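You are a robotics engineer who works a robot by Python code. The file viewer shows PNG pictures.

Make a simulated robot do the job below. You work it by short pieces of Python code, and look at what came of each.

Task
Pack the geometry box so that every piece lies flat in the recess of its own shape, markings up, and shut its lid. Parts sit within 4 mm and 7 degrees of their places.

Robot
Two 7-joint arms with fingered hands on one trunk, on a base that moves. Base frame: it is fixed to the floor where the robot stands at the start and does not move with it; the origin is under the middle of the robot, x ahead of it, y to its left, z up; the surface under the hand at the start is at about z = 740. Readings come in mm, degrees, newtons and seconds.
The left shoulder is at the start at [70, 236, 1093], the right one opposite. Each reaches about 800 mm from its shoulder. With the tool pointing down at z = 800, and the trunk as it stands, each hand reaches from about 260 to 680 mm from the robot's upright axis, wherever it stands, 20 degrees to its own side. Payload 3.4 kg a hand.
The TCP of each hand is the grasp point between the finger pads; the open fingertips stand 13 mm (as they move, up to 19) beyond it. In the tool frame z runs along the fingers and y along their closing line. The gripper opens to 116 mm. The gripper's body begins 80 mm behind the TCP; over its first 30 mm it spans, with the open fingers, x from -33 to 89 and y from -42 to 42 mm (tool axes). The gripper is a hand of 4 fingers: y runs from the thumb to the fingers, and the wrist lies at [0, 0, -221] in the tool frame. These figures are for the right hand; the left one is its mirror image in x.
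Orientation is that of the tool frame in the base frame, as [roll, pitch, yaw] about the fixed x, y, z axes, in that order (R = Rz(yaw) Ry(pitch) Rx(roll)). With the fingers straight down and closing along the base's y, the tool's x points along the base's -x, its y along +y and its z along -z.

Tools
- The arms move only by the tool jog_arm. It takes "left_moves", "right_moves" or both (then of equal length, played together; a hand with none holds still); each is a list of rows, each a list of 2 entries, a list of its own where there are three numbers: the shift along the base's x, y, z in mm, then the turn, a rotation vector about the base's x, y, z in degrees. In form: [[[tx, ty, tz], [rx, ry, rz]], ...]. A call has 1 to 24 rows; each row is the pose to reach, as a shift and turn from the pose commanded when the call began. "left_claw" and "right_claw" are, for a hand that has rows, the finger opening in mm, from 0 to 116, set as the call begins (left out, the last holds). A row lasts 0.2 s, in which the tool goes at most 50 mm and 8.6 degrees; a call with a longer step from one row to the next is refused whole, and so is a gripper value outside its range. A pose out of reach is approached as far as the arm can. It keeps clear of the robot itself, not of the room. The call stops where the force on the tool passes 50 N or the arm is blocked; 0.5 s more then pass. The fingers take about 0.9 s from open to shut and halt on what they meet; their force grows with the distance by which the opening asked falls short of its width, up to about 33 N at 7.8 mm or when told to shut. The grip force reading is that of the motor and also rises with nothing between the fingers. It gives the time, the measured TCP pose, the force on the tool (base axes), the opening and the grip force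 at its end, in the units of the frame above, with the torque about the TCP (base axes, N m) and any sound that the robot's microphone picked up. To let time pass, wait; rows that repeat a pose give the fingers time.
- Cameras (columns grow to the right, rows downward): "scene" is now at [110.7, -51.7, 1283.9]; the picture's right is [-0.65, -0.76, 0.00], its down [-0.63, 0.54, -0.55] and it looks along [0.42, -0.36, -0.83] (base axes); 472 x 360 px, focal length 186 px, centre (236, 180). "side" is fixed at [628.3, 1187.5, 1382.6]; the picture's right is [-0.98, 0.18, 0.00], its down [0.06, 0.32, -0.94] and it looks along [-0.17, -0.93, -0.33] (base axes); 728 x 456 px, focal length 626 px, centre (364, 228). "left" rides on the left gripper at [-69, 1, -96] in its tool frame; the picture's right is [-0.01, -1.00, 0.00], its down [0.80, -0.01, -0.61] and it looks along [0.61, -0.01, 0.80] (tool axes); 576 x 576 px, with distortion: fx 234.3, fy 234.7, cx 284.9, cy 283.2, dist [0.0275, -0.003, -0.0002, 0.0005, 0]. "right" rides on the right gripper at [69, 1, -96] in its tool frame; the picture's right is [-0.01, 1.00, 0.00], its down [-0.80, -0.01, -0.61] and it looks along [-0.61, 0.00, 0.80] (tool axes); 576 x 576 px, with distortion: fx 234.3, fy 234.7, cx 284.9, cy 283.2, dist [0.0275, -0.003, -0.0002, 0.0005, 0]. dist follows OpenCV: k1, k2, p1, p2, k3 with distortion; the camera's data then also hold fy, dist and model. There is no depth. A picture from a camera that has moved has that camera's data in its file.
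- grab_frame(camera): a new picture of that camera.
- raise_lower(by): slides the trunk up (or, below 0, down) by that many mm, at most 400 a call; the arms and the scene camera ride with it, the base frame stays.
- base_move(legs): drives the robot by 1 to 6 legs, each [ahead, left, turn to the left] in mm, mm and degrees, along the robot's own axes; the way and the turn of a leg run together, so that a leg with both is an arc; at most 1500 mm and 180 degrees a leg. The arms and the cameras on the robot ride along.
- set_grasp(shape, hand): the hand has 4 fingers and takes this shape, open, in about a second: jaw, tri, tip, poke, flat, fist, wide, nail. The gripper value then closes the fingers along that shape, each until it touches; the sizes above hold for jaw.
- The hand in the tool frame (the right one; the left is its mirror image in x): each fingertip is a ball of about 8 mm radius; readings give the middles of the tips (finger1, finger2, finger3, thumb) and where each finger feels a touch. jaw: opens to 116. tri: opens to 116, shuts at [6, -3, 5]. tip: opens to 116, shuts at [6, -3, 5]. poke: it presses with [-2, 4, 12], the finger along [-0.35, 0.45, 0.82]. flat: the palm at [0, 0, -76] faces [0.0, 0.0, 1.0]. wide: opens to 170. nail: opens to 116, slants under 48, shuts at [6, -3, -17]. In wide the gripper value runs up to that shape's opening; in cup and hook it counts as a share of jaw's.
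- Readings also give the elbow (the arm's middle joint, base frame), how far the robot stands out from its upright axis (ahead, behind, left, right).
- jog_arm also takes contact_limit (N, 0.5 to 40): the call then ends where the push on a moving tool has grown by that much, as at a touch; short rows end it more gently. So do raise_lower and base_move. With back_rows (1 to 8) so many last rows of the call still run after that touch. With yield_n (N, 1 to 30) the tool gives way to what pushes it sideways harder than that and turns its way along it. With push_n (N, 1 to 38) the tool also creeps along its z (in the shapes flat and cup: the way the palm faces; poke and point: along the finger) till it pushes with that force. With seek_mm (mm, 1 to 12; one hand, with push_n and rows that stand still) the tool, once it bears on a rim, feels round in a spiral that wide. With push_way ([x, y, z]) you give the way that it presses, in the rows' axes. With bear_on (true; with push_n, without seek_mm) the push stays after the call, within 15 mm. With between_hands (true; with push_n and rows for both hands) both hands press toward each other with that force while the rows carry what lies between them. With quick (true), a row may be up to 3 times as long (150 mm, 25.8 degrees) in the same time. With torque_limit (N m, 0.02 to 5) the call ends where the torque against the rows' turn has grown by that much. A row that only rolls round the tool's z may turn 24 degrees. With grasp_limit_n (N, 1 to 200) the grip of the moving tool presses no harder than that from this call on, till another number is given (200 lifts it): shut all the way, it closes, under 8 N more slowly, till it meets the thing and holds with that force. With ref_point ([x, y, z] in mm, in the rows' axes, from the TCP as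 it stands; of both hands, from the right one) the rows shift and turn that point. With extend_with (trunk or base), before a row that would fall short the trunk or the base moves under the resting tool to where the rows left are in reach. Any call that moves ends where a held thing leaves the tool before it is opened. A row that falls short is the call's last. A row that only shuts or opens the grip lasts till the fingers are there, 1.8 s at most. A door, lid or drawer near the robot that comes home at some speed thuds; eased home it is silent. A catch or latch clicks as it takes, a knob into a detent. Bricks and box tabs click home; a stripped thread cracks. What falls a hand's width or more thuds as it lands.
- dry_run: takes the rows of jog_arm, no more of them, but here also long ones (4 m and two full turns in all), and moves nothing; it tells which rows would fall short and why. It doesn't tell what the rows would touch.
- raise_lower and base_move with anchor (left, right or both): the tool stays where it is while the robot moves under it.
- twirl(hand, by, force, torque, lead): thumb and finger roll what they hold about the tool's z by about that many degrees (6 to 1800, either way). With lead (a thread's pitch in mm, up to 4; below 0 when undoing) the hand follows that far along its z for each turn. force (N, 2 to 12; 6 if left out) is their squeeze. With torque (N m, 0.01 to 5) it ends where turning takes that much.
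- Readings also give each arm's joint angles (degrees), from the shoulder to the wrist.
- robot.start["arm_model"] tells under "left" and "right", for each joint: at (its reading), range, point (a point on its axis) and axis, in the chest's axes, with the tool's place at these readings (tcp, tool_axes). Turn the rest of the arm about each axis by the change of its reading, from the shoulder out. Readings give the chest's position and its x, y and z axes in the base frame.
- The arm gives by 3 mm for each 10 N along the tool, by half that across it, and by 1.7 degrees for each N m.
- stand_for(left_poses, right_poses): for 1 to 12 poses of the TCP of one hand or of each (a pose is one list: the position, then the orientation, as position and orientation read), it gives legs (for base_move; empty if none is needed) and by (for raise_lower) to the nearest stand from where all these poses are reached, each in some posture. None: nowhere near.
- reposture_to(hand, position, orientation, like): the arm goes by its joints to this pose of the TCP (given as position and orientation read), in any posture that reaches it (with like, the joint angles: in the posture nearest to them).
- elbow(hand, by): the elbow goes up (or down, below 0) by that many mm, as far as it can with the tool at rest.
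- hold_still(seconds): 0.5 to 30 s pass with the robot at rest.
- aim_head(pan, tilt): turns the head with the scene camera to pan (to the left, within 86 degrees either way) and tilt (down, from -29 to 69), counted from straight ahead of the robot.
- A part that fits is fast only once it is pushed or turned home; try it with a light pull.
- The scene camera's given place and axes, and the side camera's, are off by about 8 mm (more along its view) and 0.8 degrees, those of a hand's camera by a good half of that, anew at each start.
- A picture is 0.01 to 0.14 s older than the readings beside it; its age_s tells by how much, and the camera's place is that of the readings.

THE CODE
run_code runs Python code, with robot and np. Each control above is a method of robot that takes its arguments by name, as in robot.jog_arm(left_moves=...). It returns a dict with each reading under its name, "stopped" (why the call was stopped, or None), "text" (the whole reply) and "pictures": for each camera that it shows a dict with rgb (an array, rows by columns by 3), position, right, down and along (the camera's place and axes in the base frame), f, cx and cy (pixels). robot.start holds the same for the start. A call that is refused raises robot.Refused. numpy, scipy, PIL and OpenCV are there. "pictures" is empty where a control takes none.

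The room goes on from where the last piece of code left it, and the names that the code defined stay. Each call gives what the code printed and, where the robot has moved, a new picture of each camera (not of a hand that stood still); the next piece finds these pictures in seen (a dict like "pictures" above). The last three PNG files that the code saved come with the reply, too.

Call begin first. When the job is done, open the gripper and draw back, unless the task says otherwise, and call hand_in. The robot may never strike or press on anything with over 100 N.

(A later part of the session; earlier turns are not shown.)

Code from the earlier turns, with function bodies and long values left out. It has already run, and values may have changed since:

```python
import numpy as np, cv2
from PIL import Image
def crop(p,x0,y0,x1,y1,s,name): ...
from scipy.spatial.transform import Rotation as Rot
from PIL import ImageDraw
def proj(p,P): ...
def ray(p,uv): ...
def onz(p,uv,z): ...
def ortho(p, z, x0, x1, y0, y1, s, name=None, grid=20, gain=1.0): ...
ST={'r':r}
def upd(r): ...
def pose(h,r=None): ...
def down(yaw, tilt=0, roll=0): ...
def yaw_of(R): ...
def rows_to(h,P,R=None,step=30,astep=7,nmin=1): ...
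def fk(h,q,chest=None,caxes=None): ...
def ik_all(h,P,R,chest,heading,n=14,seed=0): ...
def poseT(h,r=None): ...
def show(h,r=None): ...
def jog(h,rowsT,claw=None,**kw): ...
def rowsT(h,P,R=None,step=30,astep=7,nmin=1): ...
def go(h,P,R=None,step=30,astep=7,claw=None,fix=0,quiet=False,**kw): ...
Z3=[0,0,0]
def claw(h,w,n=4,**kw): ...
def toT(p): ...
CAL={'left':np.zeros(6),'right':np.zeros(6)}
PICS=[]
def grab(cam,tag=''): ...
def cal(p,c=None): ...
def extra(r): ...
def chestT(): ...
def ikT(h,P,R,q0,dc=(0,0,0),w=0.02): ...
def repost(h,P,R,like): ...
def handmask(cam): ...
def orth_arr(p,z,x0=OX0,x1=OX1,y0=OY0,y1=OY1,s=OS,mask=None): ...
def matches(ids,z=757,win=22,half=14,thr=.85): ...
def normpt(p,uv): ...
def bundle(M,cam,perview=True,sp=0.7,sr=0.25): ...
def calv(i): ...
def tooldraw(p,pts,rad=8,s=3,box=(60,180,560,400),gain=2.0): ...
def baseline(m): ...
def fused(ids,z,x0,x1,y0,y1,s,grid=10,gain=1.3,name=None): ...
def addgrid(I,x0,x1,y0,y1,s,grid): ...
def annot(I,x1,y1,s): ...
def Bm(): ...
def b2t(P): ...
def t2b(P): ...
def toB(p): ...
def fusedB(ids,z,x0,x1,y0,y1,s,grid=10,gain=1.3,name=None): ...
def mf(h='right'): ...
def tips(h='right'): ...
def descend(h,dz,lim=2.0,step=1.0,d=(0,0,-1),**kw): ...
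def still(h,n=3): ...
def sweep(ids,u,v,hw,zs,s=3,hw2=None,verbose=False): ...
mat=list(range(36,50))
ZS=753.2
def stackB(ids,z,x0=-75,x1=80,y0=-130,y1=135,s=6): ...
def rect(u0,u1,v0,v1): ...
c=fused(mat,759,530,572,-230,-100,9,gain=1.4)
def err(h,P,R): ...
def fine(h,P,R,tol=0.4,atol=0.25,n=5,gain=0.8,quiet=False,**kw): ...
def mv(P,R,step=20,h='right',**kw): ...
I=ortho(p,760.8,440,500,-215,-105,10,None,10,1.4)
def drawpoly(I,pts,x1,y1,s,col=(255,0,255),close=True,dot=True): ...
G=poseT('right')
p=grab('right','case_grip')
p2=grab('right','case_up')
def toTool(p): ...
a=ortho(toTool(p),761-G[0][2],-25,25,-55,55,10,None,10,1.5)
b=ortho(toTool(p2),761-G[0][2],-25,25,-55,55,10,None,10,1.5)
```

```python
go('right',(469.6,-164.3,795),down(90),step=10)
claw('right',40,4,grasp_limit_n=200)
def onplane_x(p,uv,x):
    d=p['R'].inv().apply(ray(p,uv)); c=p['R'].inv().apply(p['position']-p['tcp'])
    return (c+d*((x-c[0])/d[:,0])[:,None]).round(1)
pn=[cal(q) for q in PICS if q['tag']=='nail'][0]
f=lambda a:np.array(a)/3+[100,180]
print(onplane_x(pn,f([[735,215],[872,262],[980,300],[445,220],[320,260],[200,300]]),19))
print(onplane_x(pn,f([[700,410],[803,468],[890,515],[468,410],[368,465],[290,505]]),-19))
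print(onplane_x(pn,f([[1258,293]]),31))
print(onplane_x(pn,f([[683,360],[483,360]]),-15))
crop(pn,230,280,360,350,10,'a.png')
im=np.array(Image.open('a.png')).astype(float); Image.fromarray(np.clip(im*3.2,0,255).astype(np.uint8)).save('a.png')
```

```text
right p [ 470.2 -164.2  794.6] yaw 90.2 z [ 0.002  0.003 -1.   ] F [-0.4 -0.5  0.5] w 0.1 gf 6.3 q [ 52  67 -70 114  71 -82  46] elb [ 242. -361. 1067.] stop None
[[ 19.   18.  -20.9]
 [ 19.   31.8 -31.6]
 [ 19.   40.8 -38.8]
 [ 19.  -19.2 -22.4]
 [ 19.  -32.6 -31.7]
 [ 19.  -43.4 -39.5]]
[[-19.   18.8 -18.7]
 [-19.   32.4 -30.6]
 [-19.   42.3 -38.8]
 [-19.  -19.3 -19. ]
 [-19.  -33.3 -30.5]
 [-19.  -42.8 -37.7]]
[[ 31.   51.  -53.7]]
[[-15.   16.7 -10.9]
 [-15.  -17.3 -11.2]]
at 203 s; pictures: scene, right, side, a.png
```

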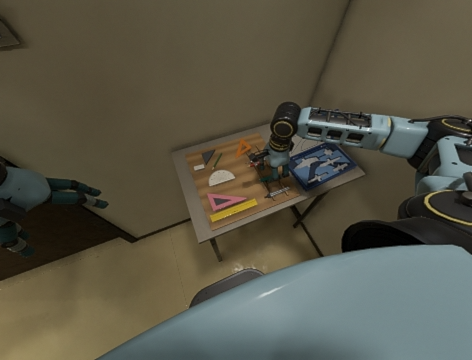

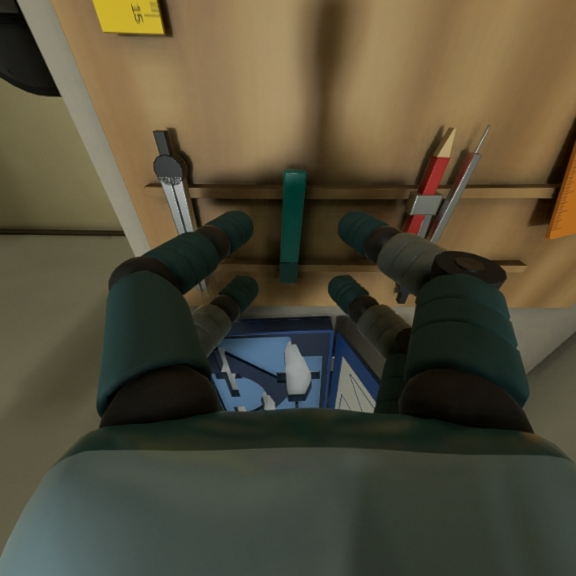

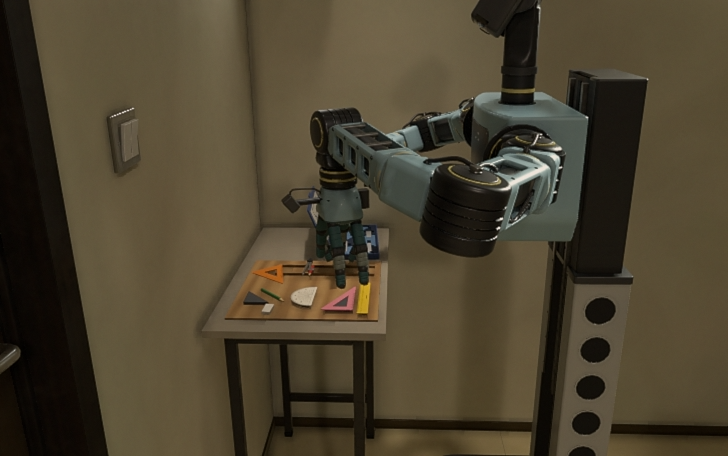

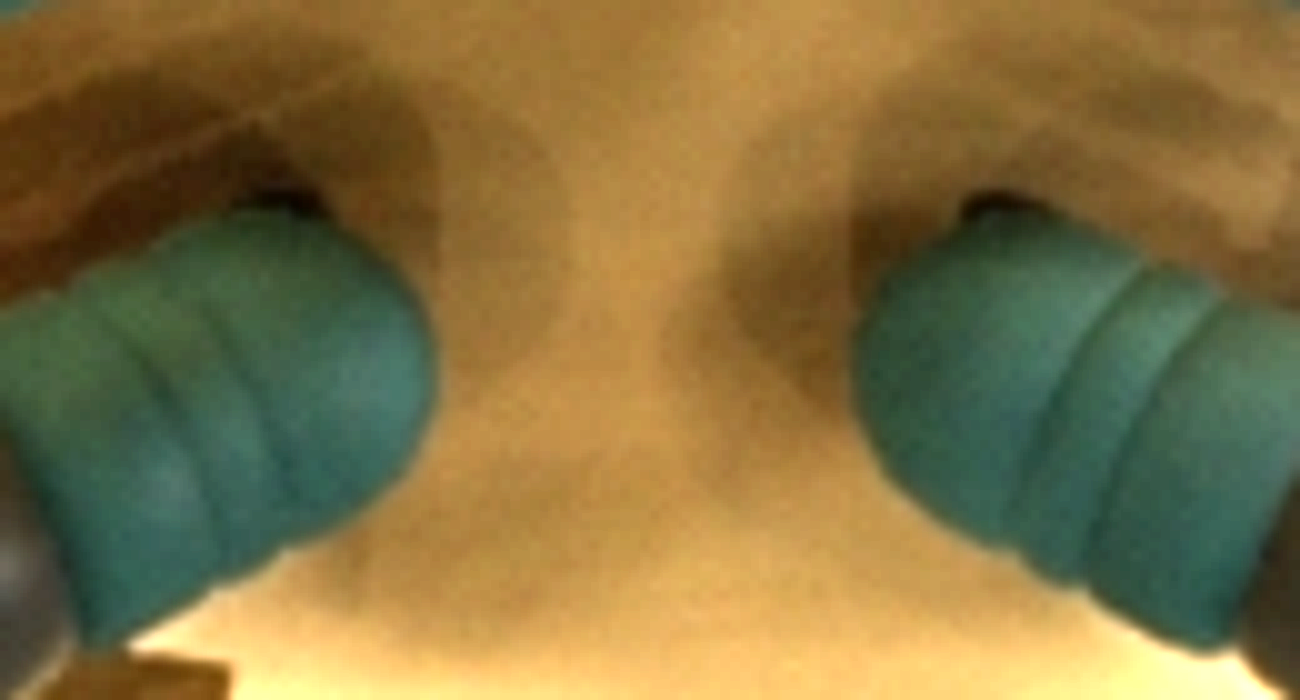

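```python
go('right',(480,-150,840),down(100),step=20,claw=116)
r=upd(robot.set_grasp(shape='nail',hand='right'))
claw('right',17,5)
go('right',(611,-15,790),down(137.2),step=20)
mv((611,-15,775),down(137.2),step=10)
p=grab('right','pencil_pre')
a=fused(mat,748.7,565,660,-60,85,8,gain=1.4); b=ortho(p,748.7,565,660,-60,85,8,None,10,1.4)
a.save('a.png'); b.save('b.png')
```

```text
right p [ 479.7 -151.5  838.9] yaw 99.9 z [ 0.001 -0.003 -1.   ] F [0.1 0.3 0.1] w 115.4 gf 0.1 q [ 57  65 -67 115  75 -89  38] elb [ 255. -357. 1074.] stop None
right p [610.6 -12.2 792.2] yaw 137.2 z [-0.002 -0.003 -1.   ] F [0.6 0.1 0.3] w 16.9 gf 0.0 q [ 66  23 -74  69  67 -87  -3] elb [ 373. -203. 1040.] stop None
  fine 4 [0.8  0.17 0.2 ] [ 0.15 -0.14 -0.2 ]
right p [610.2 -15.2 774.8] yaw 137.4 z [-0.002 -0.003 -1.   ] F [ 0.3  1.1 -0.1] w 16.9 gf 0.0 q [ 66  23 -77  68  68 -85  -4] elb [ 370. -204. 1036.] stop None
at 214 s; pictures: scene, right, side, a.png, b.png
```

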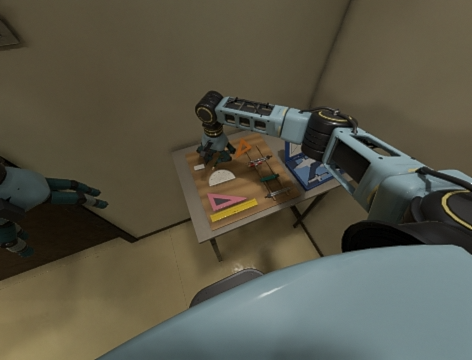

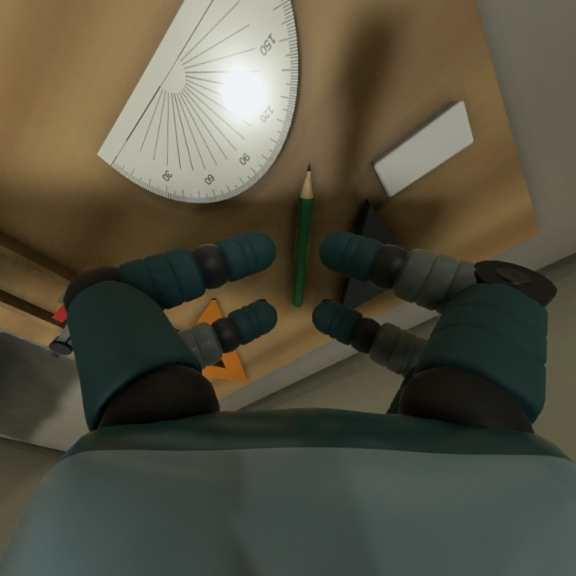

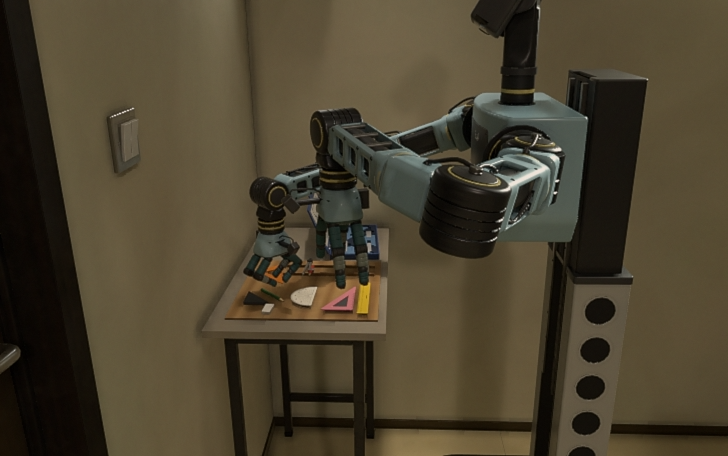

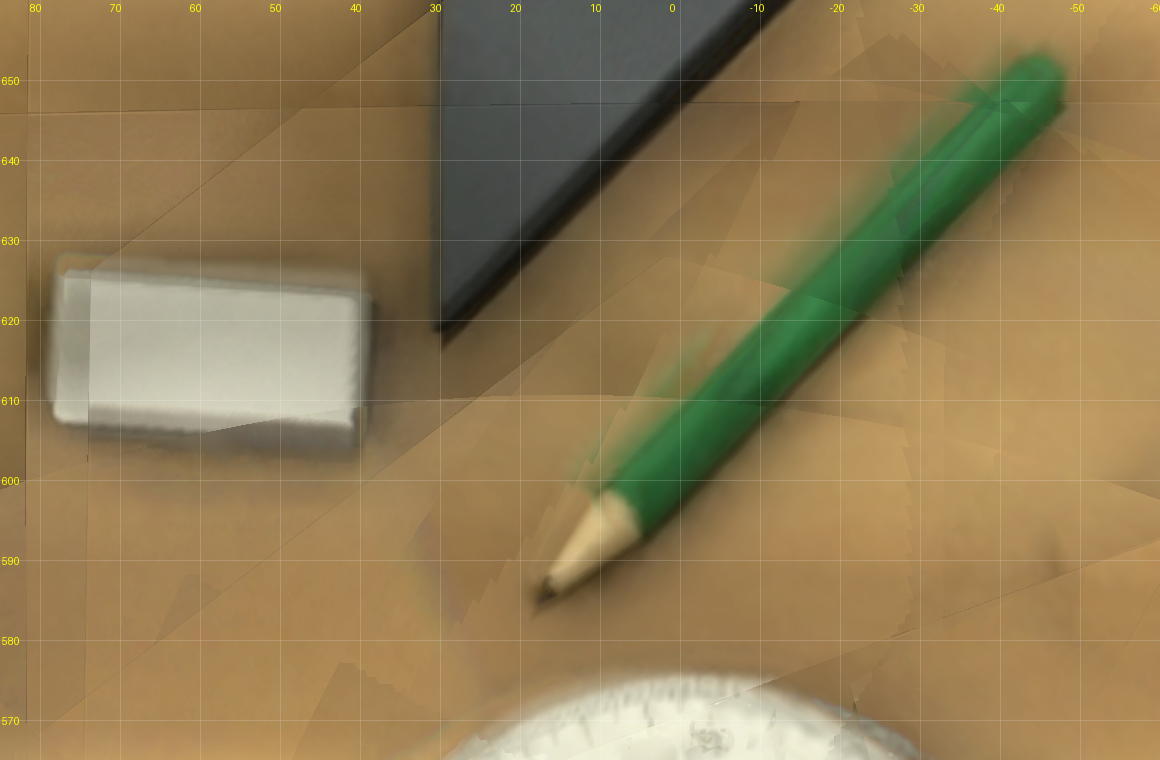

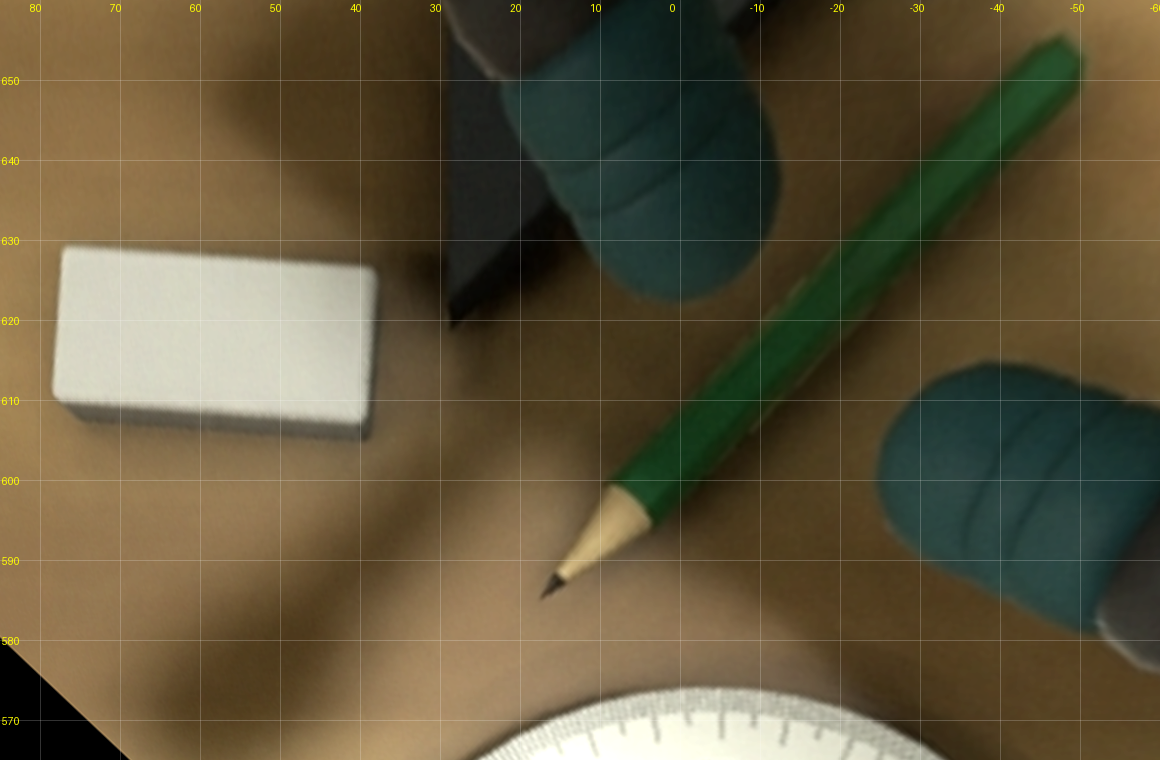

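```python
mv((619.3,-16.0,755),down(135.7),step=10)
mv((619.3,-16.0,741),down(135.7),step=5,contact_limit=3)
r=jog('right',[[Z3,Z3]]*4,None,push_n=3); show('right'); print(tips())
r=jog('right',[[Z3,Z3]]*1,0,push_n=3,grasp_limit_n=5); show('right'); print(tips())
r=jog('right',[[[0,0,z],Z3] for z in (8,16,24)]); show('right'); print(tips())
r=still('right',5); show('right'); print(tips())
```

```text
fine 4 [ 0.42 -0.65  1.8 ] [ 0.   -0.14 -0.  ]
right p [618.9 -15.3 753.2] yaw 135.7 z [-0.002 -0.    -1.   ] F [-0.6 -0.5  0.3] w 16.9 gf 0.0 q [ 64  20 -77  62  67 -82  -5] elb [ 372. -189. 1030.] stop None
  fine 4 [-1.73 -1.58 -0.2 ] [0.21 0.07 0.2 ]
right p [621.  -14.4 741.2] yaw 135.5 z [ 0.001 -0.004 -1.   ] F [ 0.3  0.4 -0.4] w 16.9 gf 0.0 q [ 64  19 -77  59  66 -80  -6] elb [ 370. -185. 1024.] stop None
  > right_touch: [[19.9, 14.2, -7.6], -, -, -]
right p [620.5 -15.  736.9] yaw 135.5 z [ 0.001 -0.004 -1.   ] F [ 0.8 -0.   1.8] w 16.9 gf 0.0 q [ 63  19 -77  59  66 -80  -6] elb [ 371. -184. 1022.] stop None
[[ 19.   15.2 -17. ]
 [-18.7  16.1 -17.6]
 [-19.3 -16.1 -18.3]
 [ 19.8 -15.9 -18.6]]
  > right_touch: [[17.9, 2.3, -16.1], [-18.0, 2.9, -14.9], [-19.7, -1.9, -15.5], [19.0, -2.2, -16.2]]
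right p [620.4 -15.6 735.9] yaw 135.5 z [ 0.001 -0.004 -1.   ] F [-0.1  0.3  0.5] w 1.9 gf 5.1 q [ 63  19 -77  59  66 -80  -6] elb [ 371. -184. 1025.] stop None
[[ 18.9   7.2 -19.8]
 [-19.    7.4 -19.3]
 [-19.2  -7.7 -19.9]
 [ 18.6  -7.3 -18.8]]
  > right_touch: [[18.6, 2.1, -15.2], [-18.5, 3.1, -14.3], [-18.8, -3.5, -12.6], [19.0, -2.7, -13.3]]
right p [619.7 -15.2 760.3] yaw 135.5 z [ 0.002 -0.002 -1.   ] F [0.2 0.3 0.4] w 0.0 gf 5.2 q [ 64  21 -76  63  66 -83  -5] elb [ 369. -190. 1031.] stop None
[[ 19.    7.  -18.7]
 [-19.    7.4 -19.3]
 [-19.2  -7.7 -19.9]
 [ 18.6  -7.3 -18.8]]
  > right_touch: [[18.2, 1.6, -14.7], [-19.4, 1.4, -13.4], [-18.8, -3.1, -12.5], [19.0, -3.7, -13.7]]
right p [619.6 -15.1 760.3] yaw 135.5 z [ 0.001 -0.004 -1.   ] F [-0.1  0.5  0.1] w 0.0 gf 4.7 q [ 64  21 -76  62  67 -83  -5] elb [ 369. -190. 1031.] stop None
[[ 19.    7.  -18.7]
 [-19.    7.4 -19.3]
 [-19.2  -7.7 -19.9]
 [ 18.6  -7.3 -18.8]]
at 228 s; pictures: scene, right, side
```

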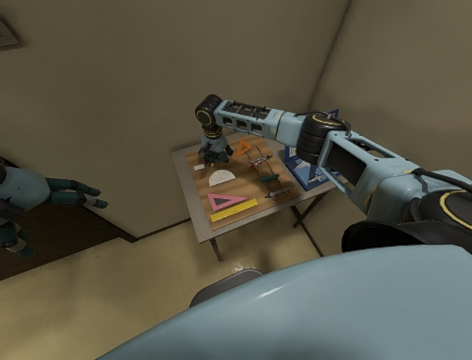

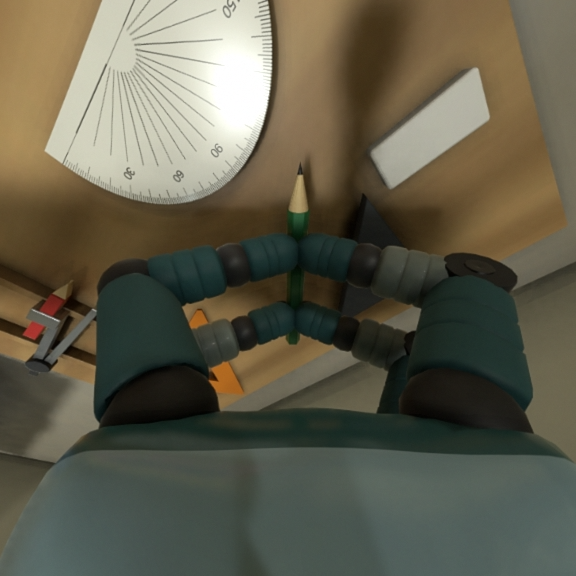

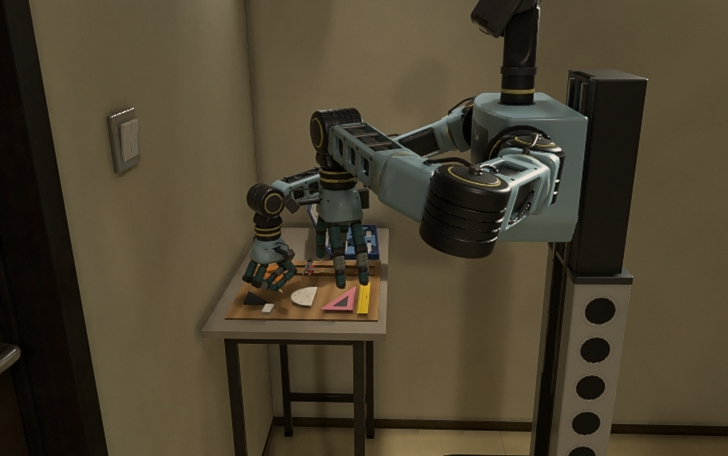

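```python
p=grab('right','pencil_hand')
a=ortho(toTool(p),13,-15,15,-55,55,10,None,10,1.8)
ims=[np.array(a)]
for i in [28,32,33]:
    I=fusedB([i],ZS,-53,-23,-4,106,10,gain=1.6); ims.append(np.array(I))
Image.fromarray(np.vstack(ims)).save('a.png')
```

```text
at 228 s; pictures: a.png
```

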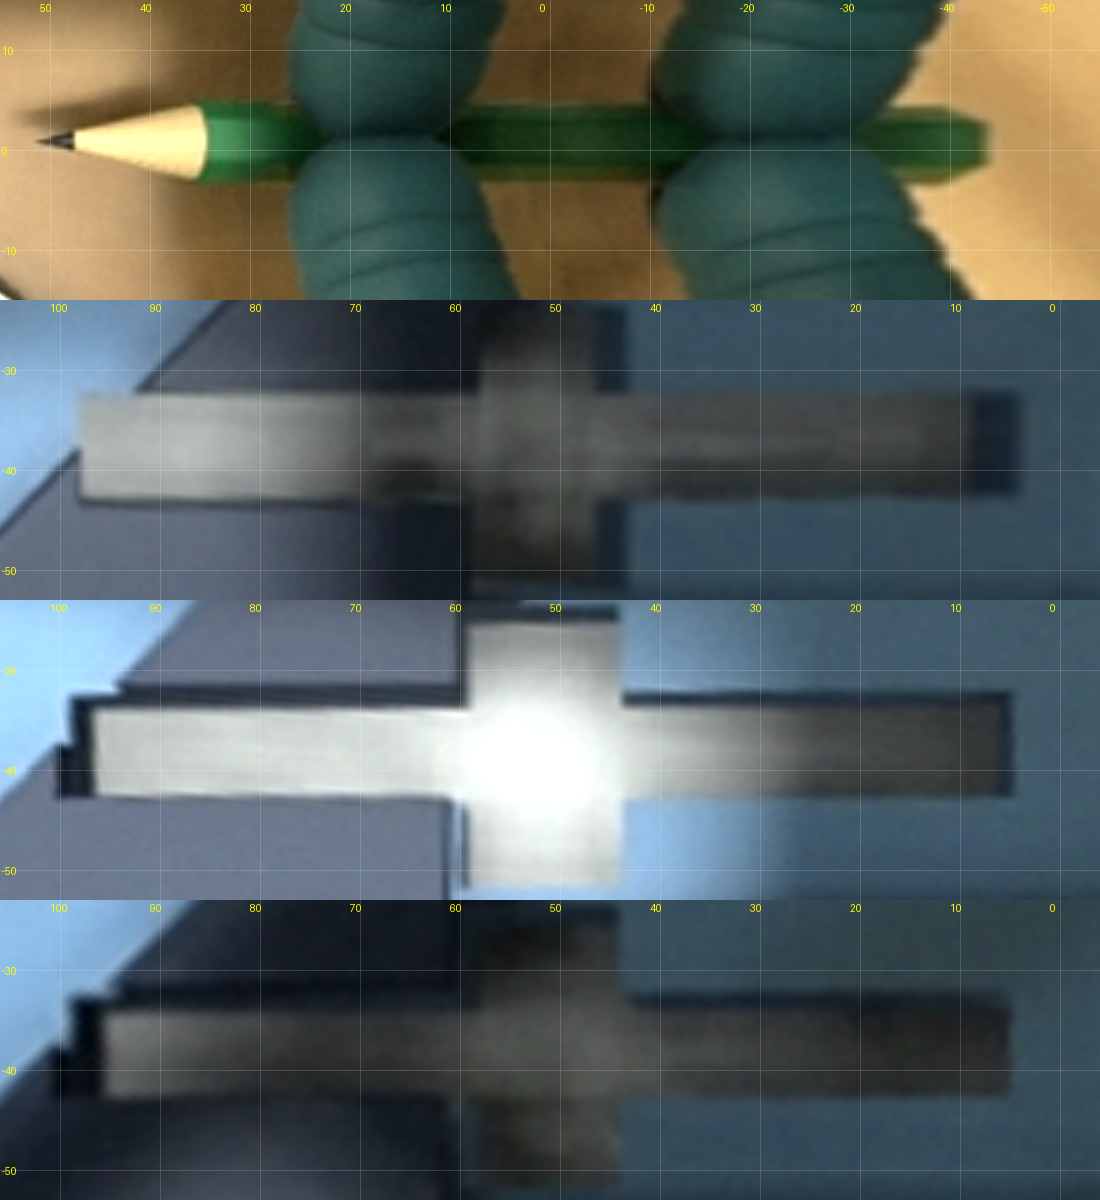

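```python
def fine(h,P,R,tol=0.4,atol=0.3,n=8,gain=0.6,quiet=False,**kw):
    L=[]
    for i in range(n):
        d,a=err(h,P,R); L.append(d.round(1))
        if abs(d[:2]).max()<tol and abs(d[2])<2*tol and abs(a).max()<atol: break
        r=jog(h,[[d*gain,a*gain]]*3,None,**kw)
        if r['stopped']: break
    d,a=err(h,P,R)
    if not quiet: print('  fine',[list(map(float,l)) for l in L],d.round(2),a.round(2))
def extra(r):
    for l in r['text'].split('\n'):
        k=l.split(':')[0]
        if 'mean' in k or 'joints allow' in k or 'touch' in k: continue
        if not any(k.startswith(a) for a in ['time','left_','right_','trunk travel','robot x','stands out','chest','head pan']): print('  >',l)
def touch(h='right'):
    return [l for l in ST['r']['text'].split('\n') if l.startswith(h+'_touch')]
go('right',(600,-40,815),down(130),step=15)
T=b2t([-38.1,45.6,0]); print(T)
go('right',(T[0],T[1],800),down(93.75),step=20)
mv((T[0],T[1],756),down(93.75),step=8); print(touch())
p=grab('right','pencil_hover')
def hover(p,zp,zr,u0,u1,v0,v1,s,polys=(),gain=1.7,name='a.png',polys2=None):
    out=[]
    for z,pl in ((zp,polys2 if polys2 is not None else polys),(zr,polys)):
        I=ortho(toB(p),z,u0,u1,v0,v1,s,None,10,gain)
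        for q in pl: drawpoly(I,q,u1,v1,s)
        out.append(np.array(I))
    Image.fromarray(np.vstack(out)).save(name)
REC={'pencil':rect(-42.6,-32.3,4.2,98.3),'case':rect(-45.2,-31,-96.7,-20.2)}
hover(p,p['tcp'][2]+13,ZS,-60,-15,-10,110,10,[REC['pencil']])
```

```text
right p [599.8 -41.6 814.1] yaw 130.3 z [ 0.003  0.005 -1.   ] F [-0.2 -0.5 -0.2] w 0.1 gf 4.8 q [ 66  31 -72  78  69 -90   4] elb [ 361. -236. 1047.] stop None
[ 405.18725078 -337.81100255    0.        ]
right p [ 407.1 -335.8  799.4] yaw 93.5 z [-0.003 -0.004 -1.   ] F [-0.4 -0.2  0.4] w 0.1 gf 5.6 q [ 44  96 -68 113  84 -66  15] elb [ 135. -398. 1151.] stop None
  fine [[1.2, 0.7, -0.9], [1.9, -0.8, 0.2], [-0.4, 0.6, -0.5], [-0.1, -0.3, -1.1], [0.5, -0.2, -0.3], [0.8, -0.1, -0.7], [-0.9, 0.8, 1.4], [-0.7, 0.4, -0.9]] [0.78 0.74 0.2 ] [ 0.22 -0.29 -0.15]
right p [ 404.4 -338.5  755.8] yaw 93.9 z [-0.005 -0.004 -1.   ] F [ 0.6 -0.3  0.2] w 0.0 gf 4.8 q [ 40  92 -71 108  81 -60  16] elb [ 147. -397. 1135.] stop None
['right_touch: [[19.8, 3.2, -12.5], [-16.8, 3.0, -13.4], [-19.2, -3.2, -13.1], [18.0, -3.6, -13.7]]']
at 242 s; pictures: scene, right, side, a.png
```

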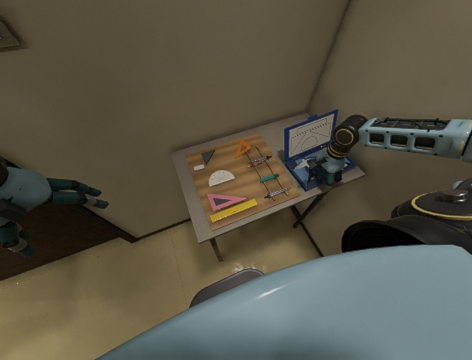

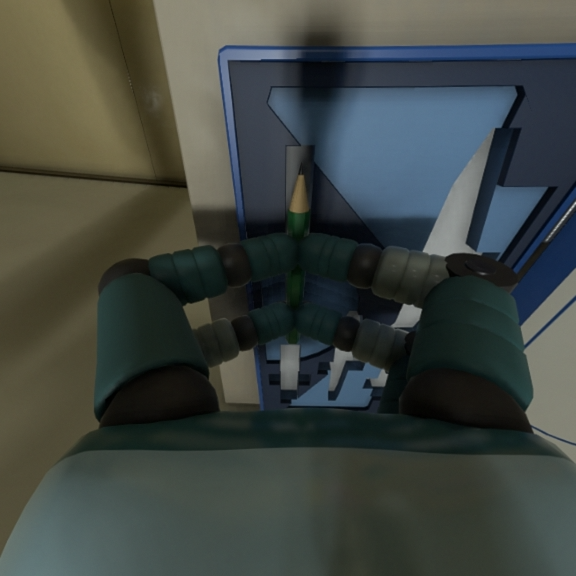

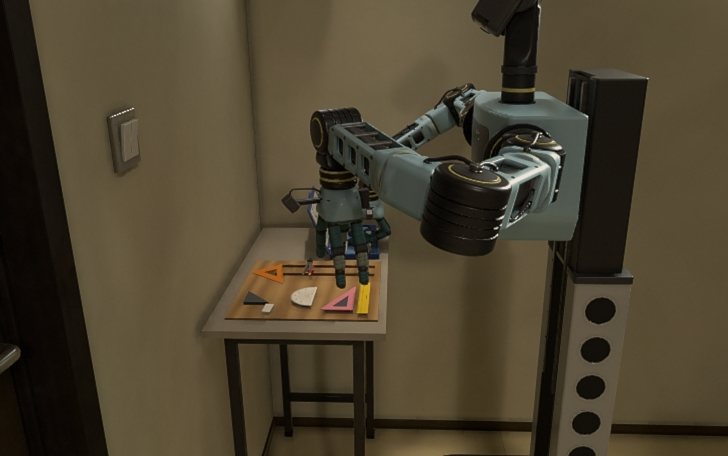

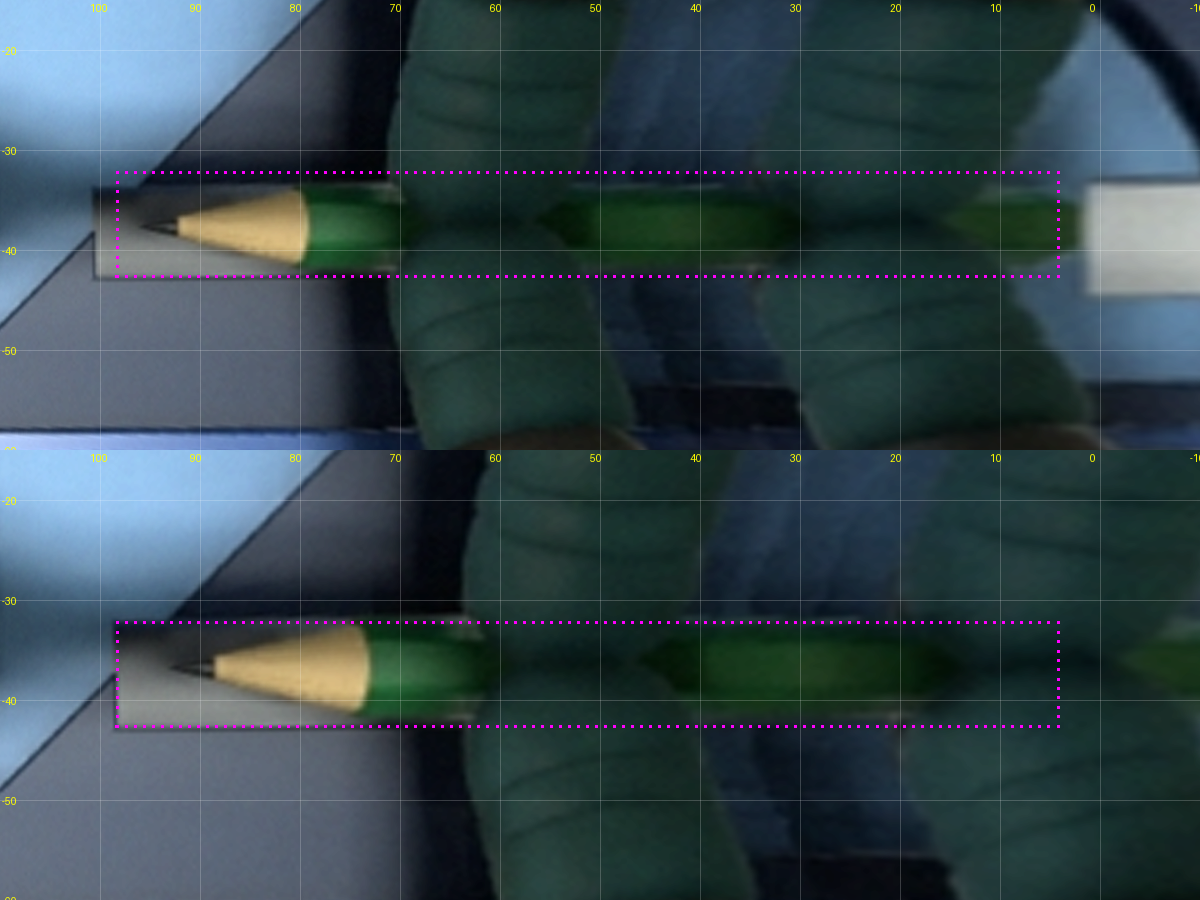

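```python
def fine(h,P,R,tol=0.35,ztol=0.7,atol=0.4,n=14,gain=0.35,quiet=False,**kw):
    L=[]
    for i in range(n):
        d,a=err(h,P,R); L.append(d.round(1))
        if abs(d[:2]).max()<tol and abs(d[2])<ztol and abs(a).max()<atol: break
        a=np.where(abs(a)<atol*.8,0,a*.6)
        g=np.where(abs(d)>1.5,0.6,gain)
        r=jog(h,[[d*g,a]]*2,None,**kw)
        if r['stopped']: break
    d,a=err(h,P,R)
    if not quiet: print('  fine',len(L),[list(map(float,l)) for l in L[-4:]],d.round(2),a.round(2))
T=b2t([-38.1,45.9,0])
mv((T[0],T[1],748.3),down(93.7),step=3); print(touch())
p=grab('right','pencil_hover')
hover(p,p['tcp'][2]+13,ZS,-60,-15,-10,110,10,[REC['pencil']])
```

```text
fine 13 [[0.8, 1.0, 0.0], [-0.5, -0.6, -0.2], [0.9, -0.3, 0.1], [0.0, 0.2, 0.5]] [0.03 0.24 0.5 ] [ 0.21 -0.09  0.2 ]
right p [ 405.1 -337.8  747.8] yaw 93.5 z [-0.002 -0.004 -1.   ] F [-0.1 -0.   0. ] w 0.0 gf 4.6 q [ 39  91 -72 107  80 -59  16] elb [ 151. -395. 1131.] stop None
['right_touch: [[19.9, 2.8, -13.1], [-17.2, 3.1, -13.0], [-19.5, -3.9, -13.1], [18.1, -2.4, -13.2]]']
at 250 s; pictures: scene, right, side, a.png
```

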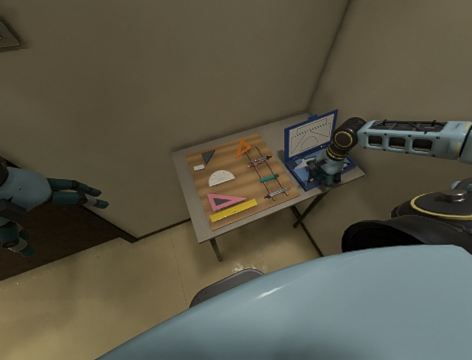

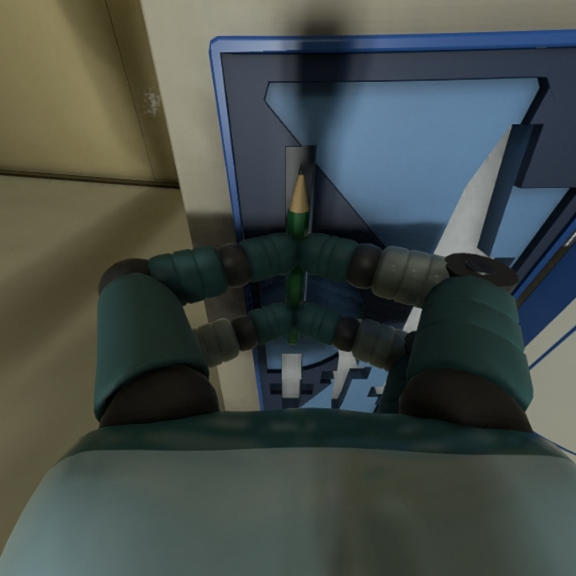

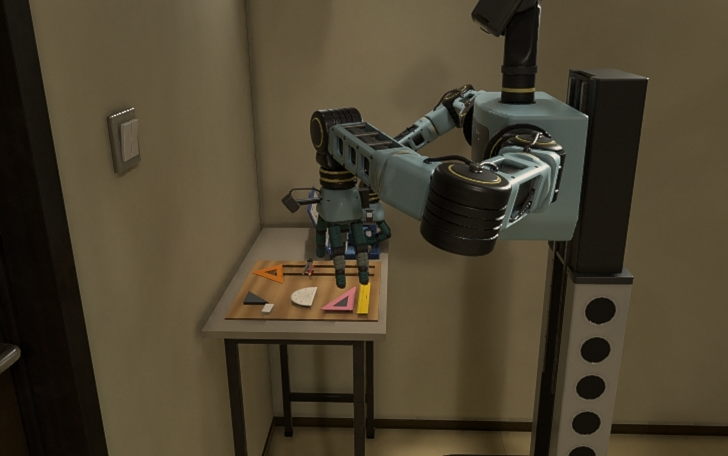

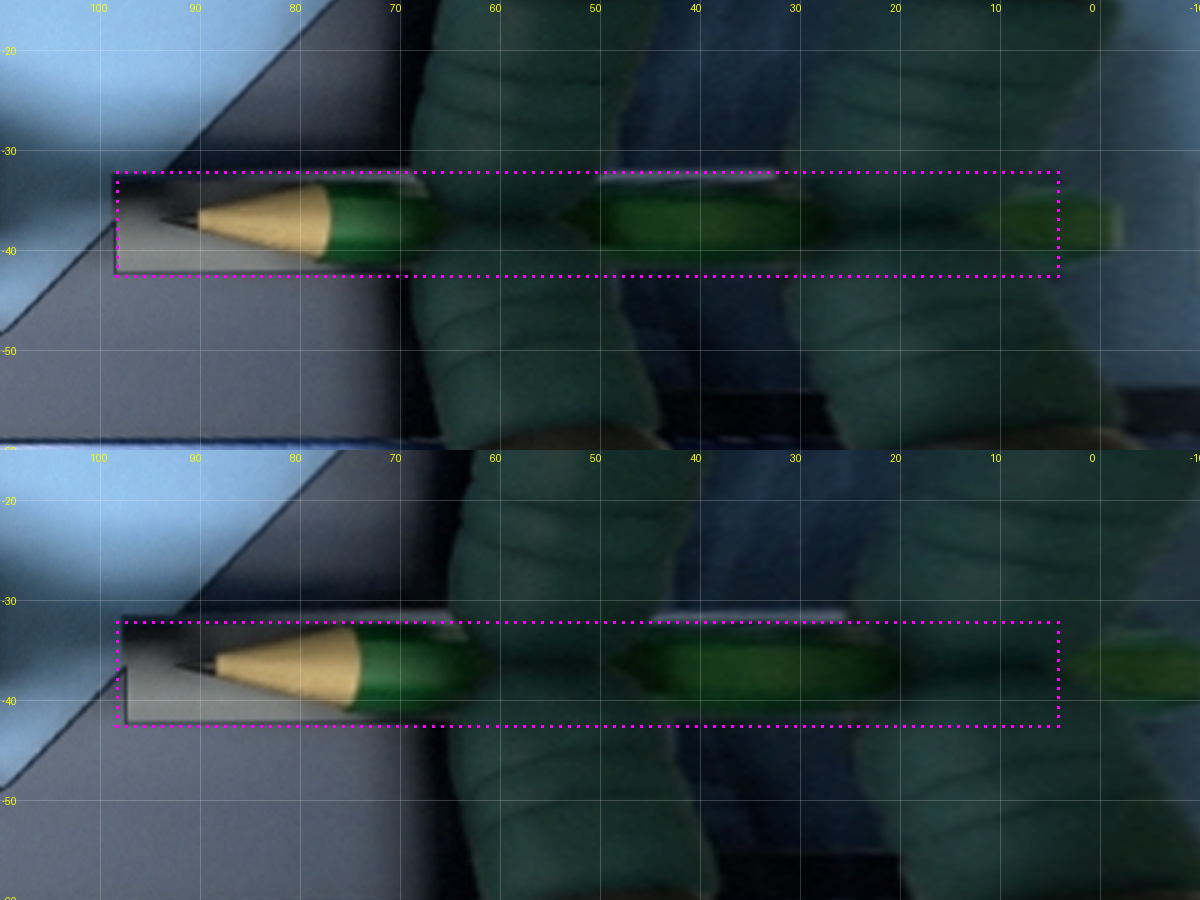

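```python
for q in PICS[-8:]:
    print(q['tag'],q['R'].inv().apply(q['position']-q['tcp']).round(2),q['age_s'])
for i in range(4):
    r=still('right',2); show('right')
```

```text
nail [ 69.1    0.24 -98.12] 0.051
case_pre [ 70.45   1.03 -97.62] 0.027
case_grip [ 69.67   0.97 -96.4 ] 0.054
case_up [ 69.9   -0.01 -96.65] 0.045
pencil_pre [ 68.45   1.07 -97.7 ] 0.049
pencil_hand [ 71.52   1.46 -96.65] 0.033
pencil_hover [ 70.95   1.84 -96.06] 0.049
pencil_hover [ 68.58   1.39 -97.14] 0.039
right p [ 405.4 -337.8  747.8] yaw 93.5 z [ 0.    -0.003 -1.   ] F [-0.5  0.1 -0.4] w 0.0 gf 5.4 q [ 39  91 -72 107  80 -59  16] elb [ 151. -395. 1131.] stop None
right p [ 405.4 -337.8  747.8] yaw 93.5 z [ 0.    -0.003 -1.   ] F [ 0.8 -0.1  0.6] w 0.0 gf 4.5 q [ 39  91 -72 107  80 -59  16] elb [ 151. -395. 1131.] stop None
right p [ 405.4 -337.8  747.8] yaw 93.5 z [ 0.    -0.003 -1.   ] F [-0.   0.5 -0.4] w 0.0 gf 4.8 q [ 39  91 -72 107  80 -59  16] elb [ 151. -395. 1131.] stop None
right p [ 405.4 -337.8  747.8] yaw 93.5 z [ 0.    -0.003 -1.   ] F [ 0.2  0.  -0.4] w 0.0 gf 4.6 q [ 39  91 -72 107  80 -59  16] elb [ 151. -395. 1131.] stop None
at 252 s; pictures: scene, side
```

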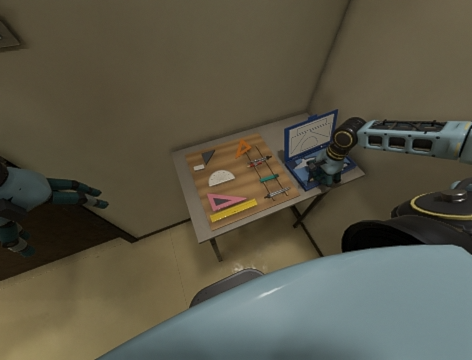

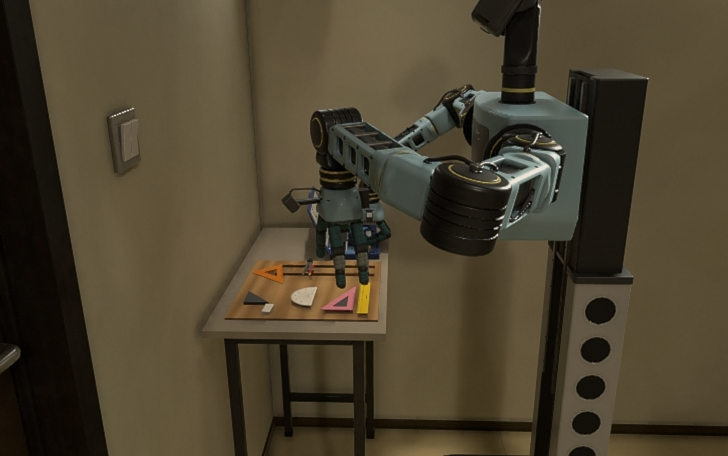

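```python
def camA(q):
    A=np.stack([q['right'],q['down'],q['along']],1); u,_,vt=np.linalg.svd(A); return Rot.from_matrix(u@vt)
CT={}
for cam in ('right','left'):
    Q=[q for q in PICS if q['cam']==cam]
    if cam=='right': Q=Q[10:]
    o=np.array([q['R'].inv().apply(q['position']-q['tcp']) for q in Q]); Rs=Rot.concatenate([q['R'].inv()*camA(q) for q in Q]); Rm=Rs.mean()
    CT[cam]=(o.mean(0),Rm); print(cam,len(Q),o.mean(0).round(2),o.std(0).round(2),(Rs*Rm.inv()).as_rotvec(degrees=True).std(0).round(3))
def retool(q):
    o,Rm=CT[q['cam']]; R=camA(q)*Rm.inv(); q['R']=R; q['tcp']=q['position']-R.apply(o)
for q in PICS:
    if q['cam'] in CT: retool(q)
def grab(cam,tag='',keep=True):
    f=robot.grab_frame(camera=cam); p=toT(f['pictures'][cam]); p['cam']=cam; p['tag']=tag
    if cam in CAL: retool(p); p['tips']=np.array(ST['r'][cam+'_fingertips'])
    p['id']=len(PICS); PICS.append(p); return cal(p)
def poseC(h):
    f=robot.grab_frame(camera=h); p=toT(f['pictures'][h]); p['cam']=h; retool(p); return p['tcp'],p['R']
for q in PICS[-3:]:
    c=cal(q); print(q['tag'],q['tcp'].round(2),round(yaw_of(q['R']),2),c['R'].inv().apply(c['position']-c['tcp']).round(2))
for d in ([0,0,0],[0,.5,0],[0,.5,0],[0,.5,0],[0,0,0],[-.3,0,0]):
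    jog('right',[[d,Z3]]*3); P,R=poseC('right'); print(d,P.round(2),round(yaw_of(R),2),R.as_matrix()[:,2].round(4))
p=grab('right','pencil_hover')
hover(p,p['tcp'][2]+13,ZS,-60,-15,-10,110,10,[REC['pencil']])
```

```text
right 39 [ 69.85   0.75 -96.95] [0.8  0.94 0.85] [0.059 0.053 0.059]
left 9 [-69.57   0.58 -95.55] [0.46 0.64 0.59] [0.089 0.067 0.09 ]
pencil_hand [618.97 -13.38 760.01] 135.51 [ 65.85  -4.71 -98.94]
pencil_hover [ 405.47 -337.28  754.84] 93.99 [ 65.85  -4.71 -98.94]
pencil_hover [ 405.86 -339.01  748.03] 93.51 [ 65.85  -4.71 -98.94]
[0, 0, 0] [ 406.09 -339.07  748.03] 93.5 [-0.0013 -0.004  -1.    ]
[0, 0.5, 0] [ 405.24 -337.93  748.99] 93.48 [-0.0005 -0.0049 -1.    ]
[0, 0.5, 0] [ 405.09 -336.21  749.01] 93.49 [-0.0019 -0.0051 -1.    ]
[0, 0.5, 0] [ 405.08 -336.1   748.89] 93.49 [-0.0019 -0.005  -1.    ]
[0, 0, 0] [ 405.07 -336.1   748.9 ] 93.49 [-0.0019 -0.005  -1.    ]
[-0.3, 0, 0] [ 403.54 -336.35  748.88] 93.46 [ 0.0007 -0.0032 -1.    ]
at 256 s; pictures: scene, side, a.png
```

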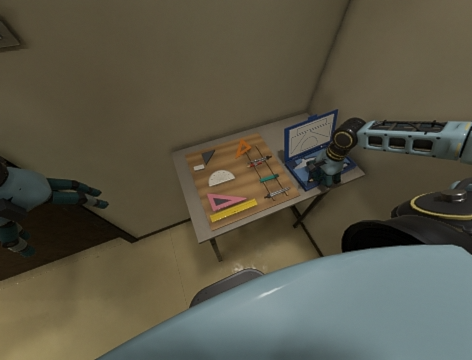

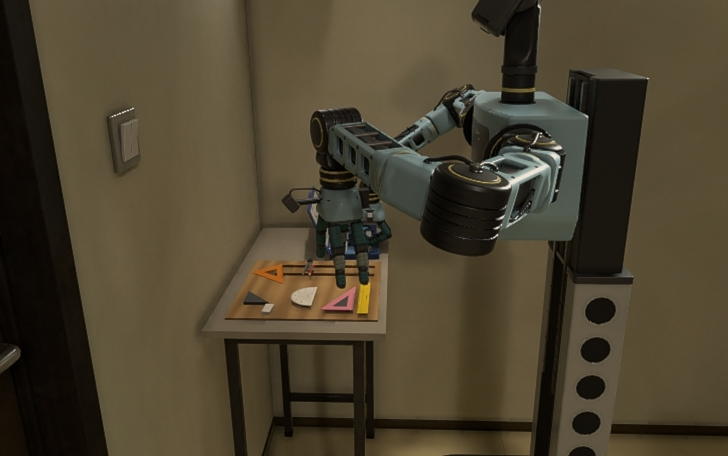

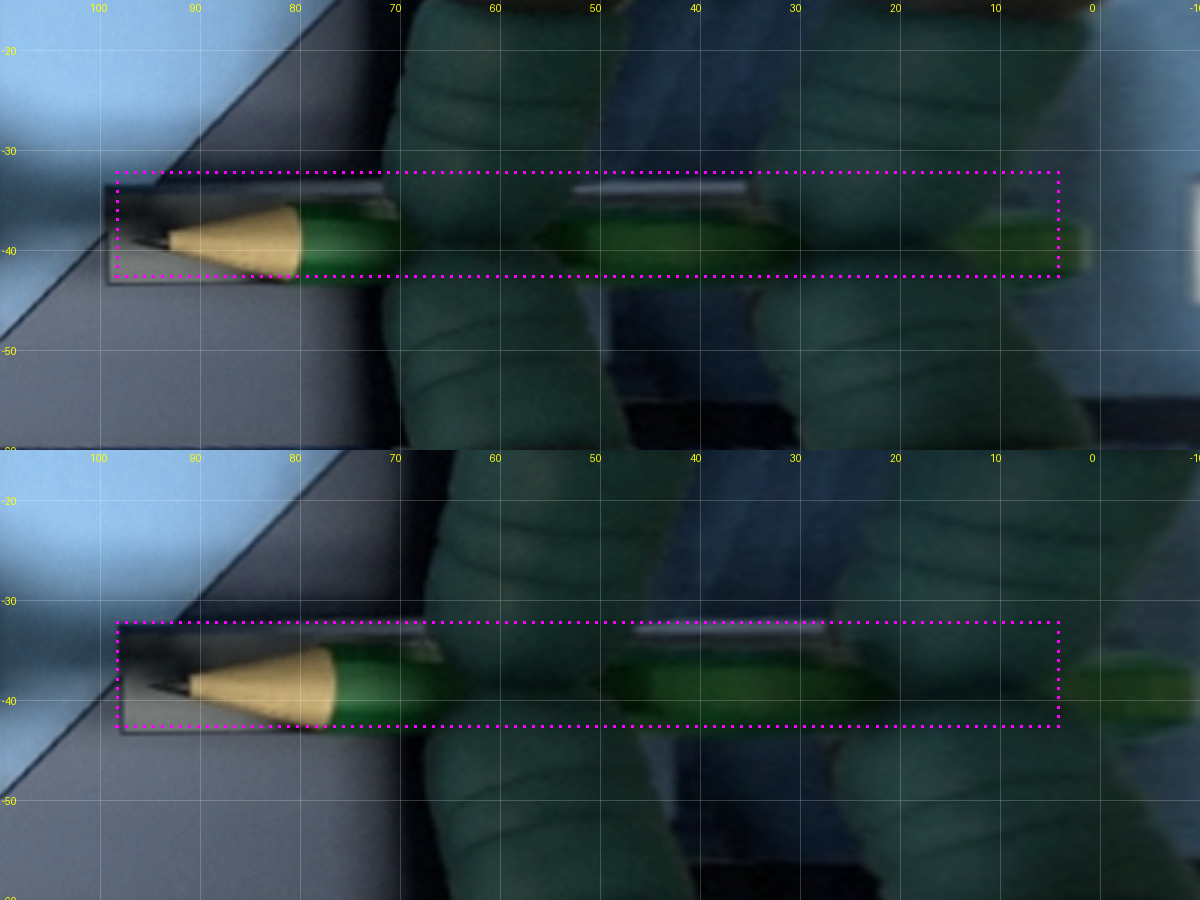

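```python
from matplotlib.path import Path as MPath
```

```text
Traceback (most recent call last):
  File "code38", line 2, in <module>
    from matplotlib.path import Path as MPath
ModuleNotFoundError: No module named 'matplotlib'
at 256 s; pictures: none, as the robot has not moved
```

```python
th=np.radians(np.linspace(-90,90,19))
SH={'ruler':rect(35.8,62.8,-77.5,85),
    'orange':np.array([[32.5,112.5],[30,115],[-48.5,115],[-49.5,111.5],[29,33],[32.5,34]]),
    'pink':np.array([[33,-104.5],[30.5,-107],[-37.5,-107],[-39,-104],[30,17.8],[33,17]]),
    'prot':np.vstack([[[-55.7,-37.5]],np.c_[-48.7+48.8*np.cos(th),11.3+48.8*np.sin(th)],[[-55.7,60.1]]])}
DP={'pencil':REC['pencil'],'case':REC['case'],
    'divider':np.array([[-4.2,13],[3.6,13],[8,-5],[8,-12],[3,-97.2],[-3.6,-97.2],[-8.7,-12],[-8.7,-5]]),
    'compass':np.array([[29,104.5],[36.8,104.5],[52,36],[52,22],[45,-10.5],[24.8,-10.5],[23.7,0],[23.7,86]]),
    'eraser':rect(31.3,52.5,-89,-47.7)}
NT=[rect(-51.7,-23.3,43.3,59),rect(-54,-22,-66.3,-50.6),rect(-17.6,17.2,-50,-34.2),rect(14.7,61,38,54),rect(22.3,61.3,-76,-60.3)]
I=fusedB(range(27,36),ZS,-70,75,-125,130,6,gain=1.5)
for q in list(SH.values()): drawpoly(I,q,75,130,6,(255,0,0))
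for q in list(DP.values())+NT: drawpoly(I,q,75,130,6)
I.save('a.png')
```

```text
at 256 s; pictures: a.png
```

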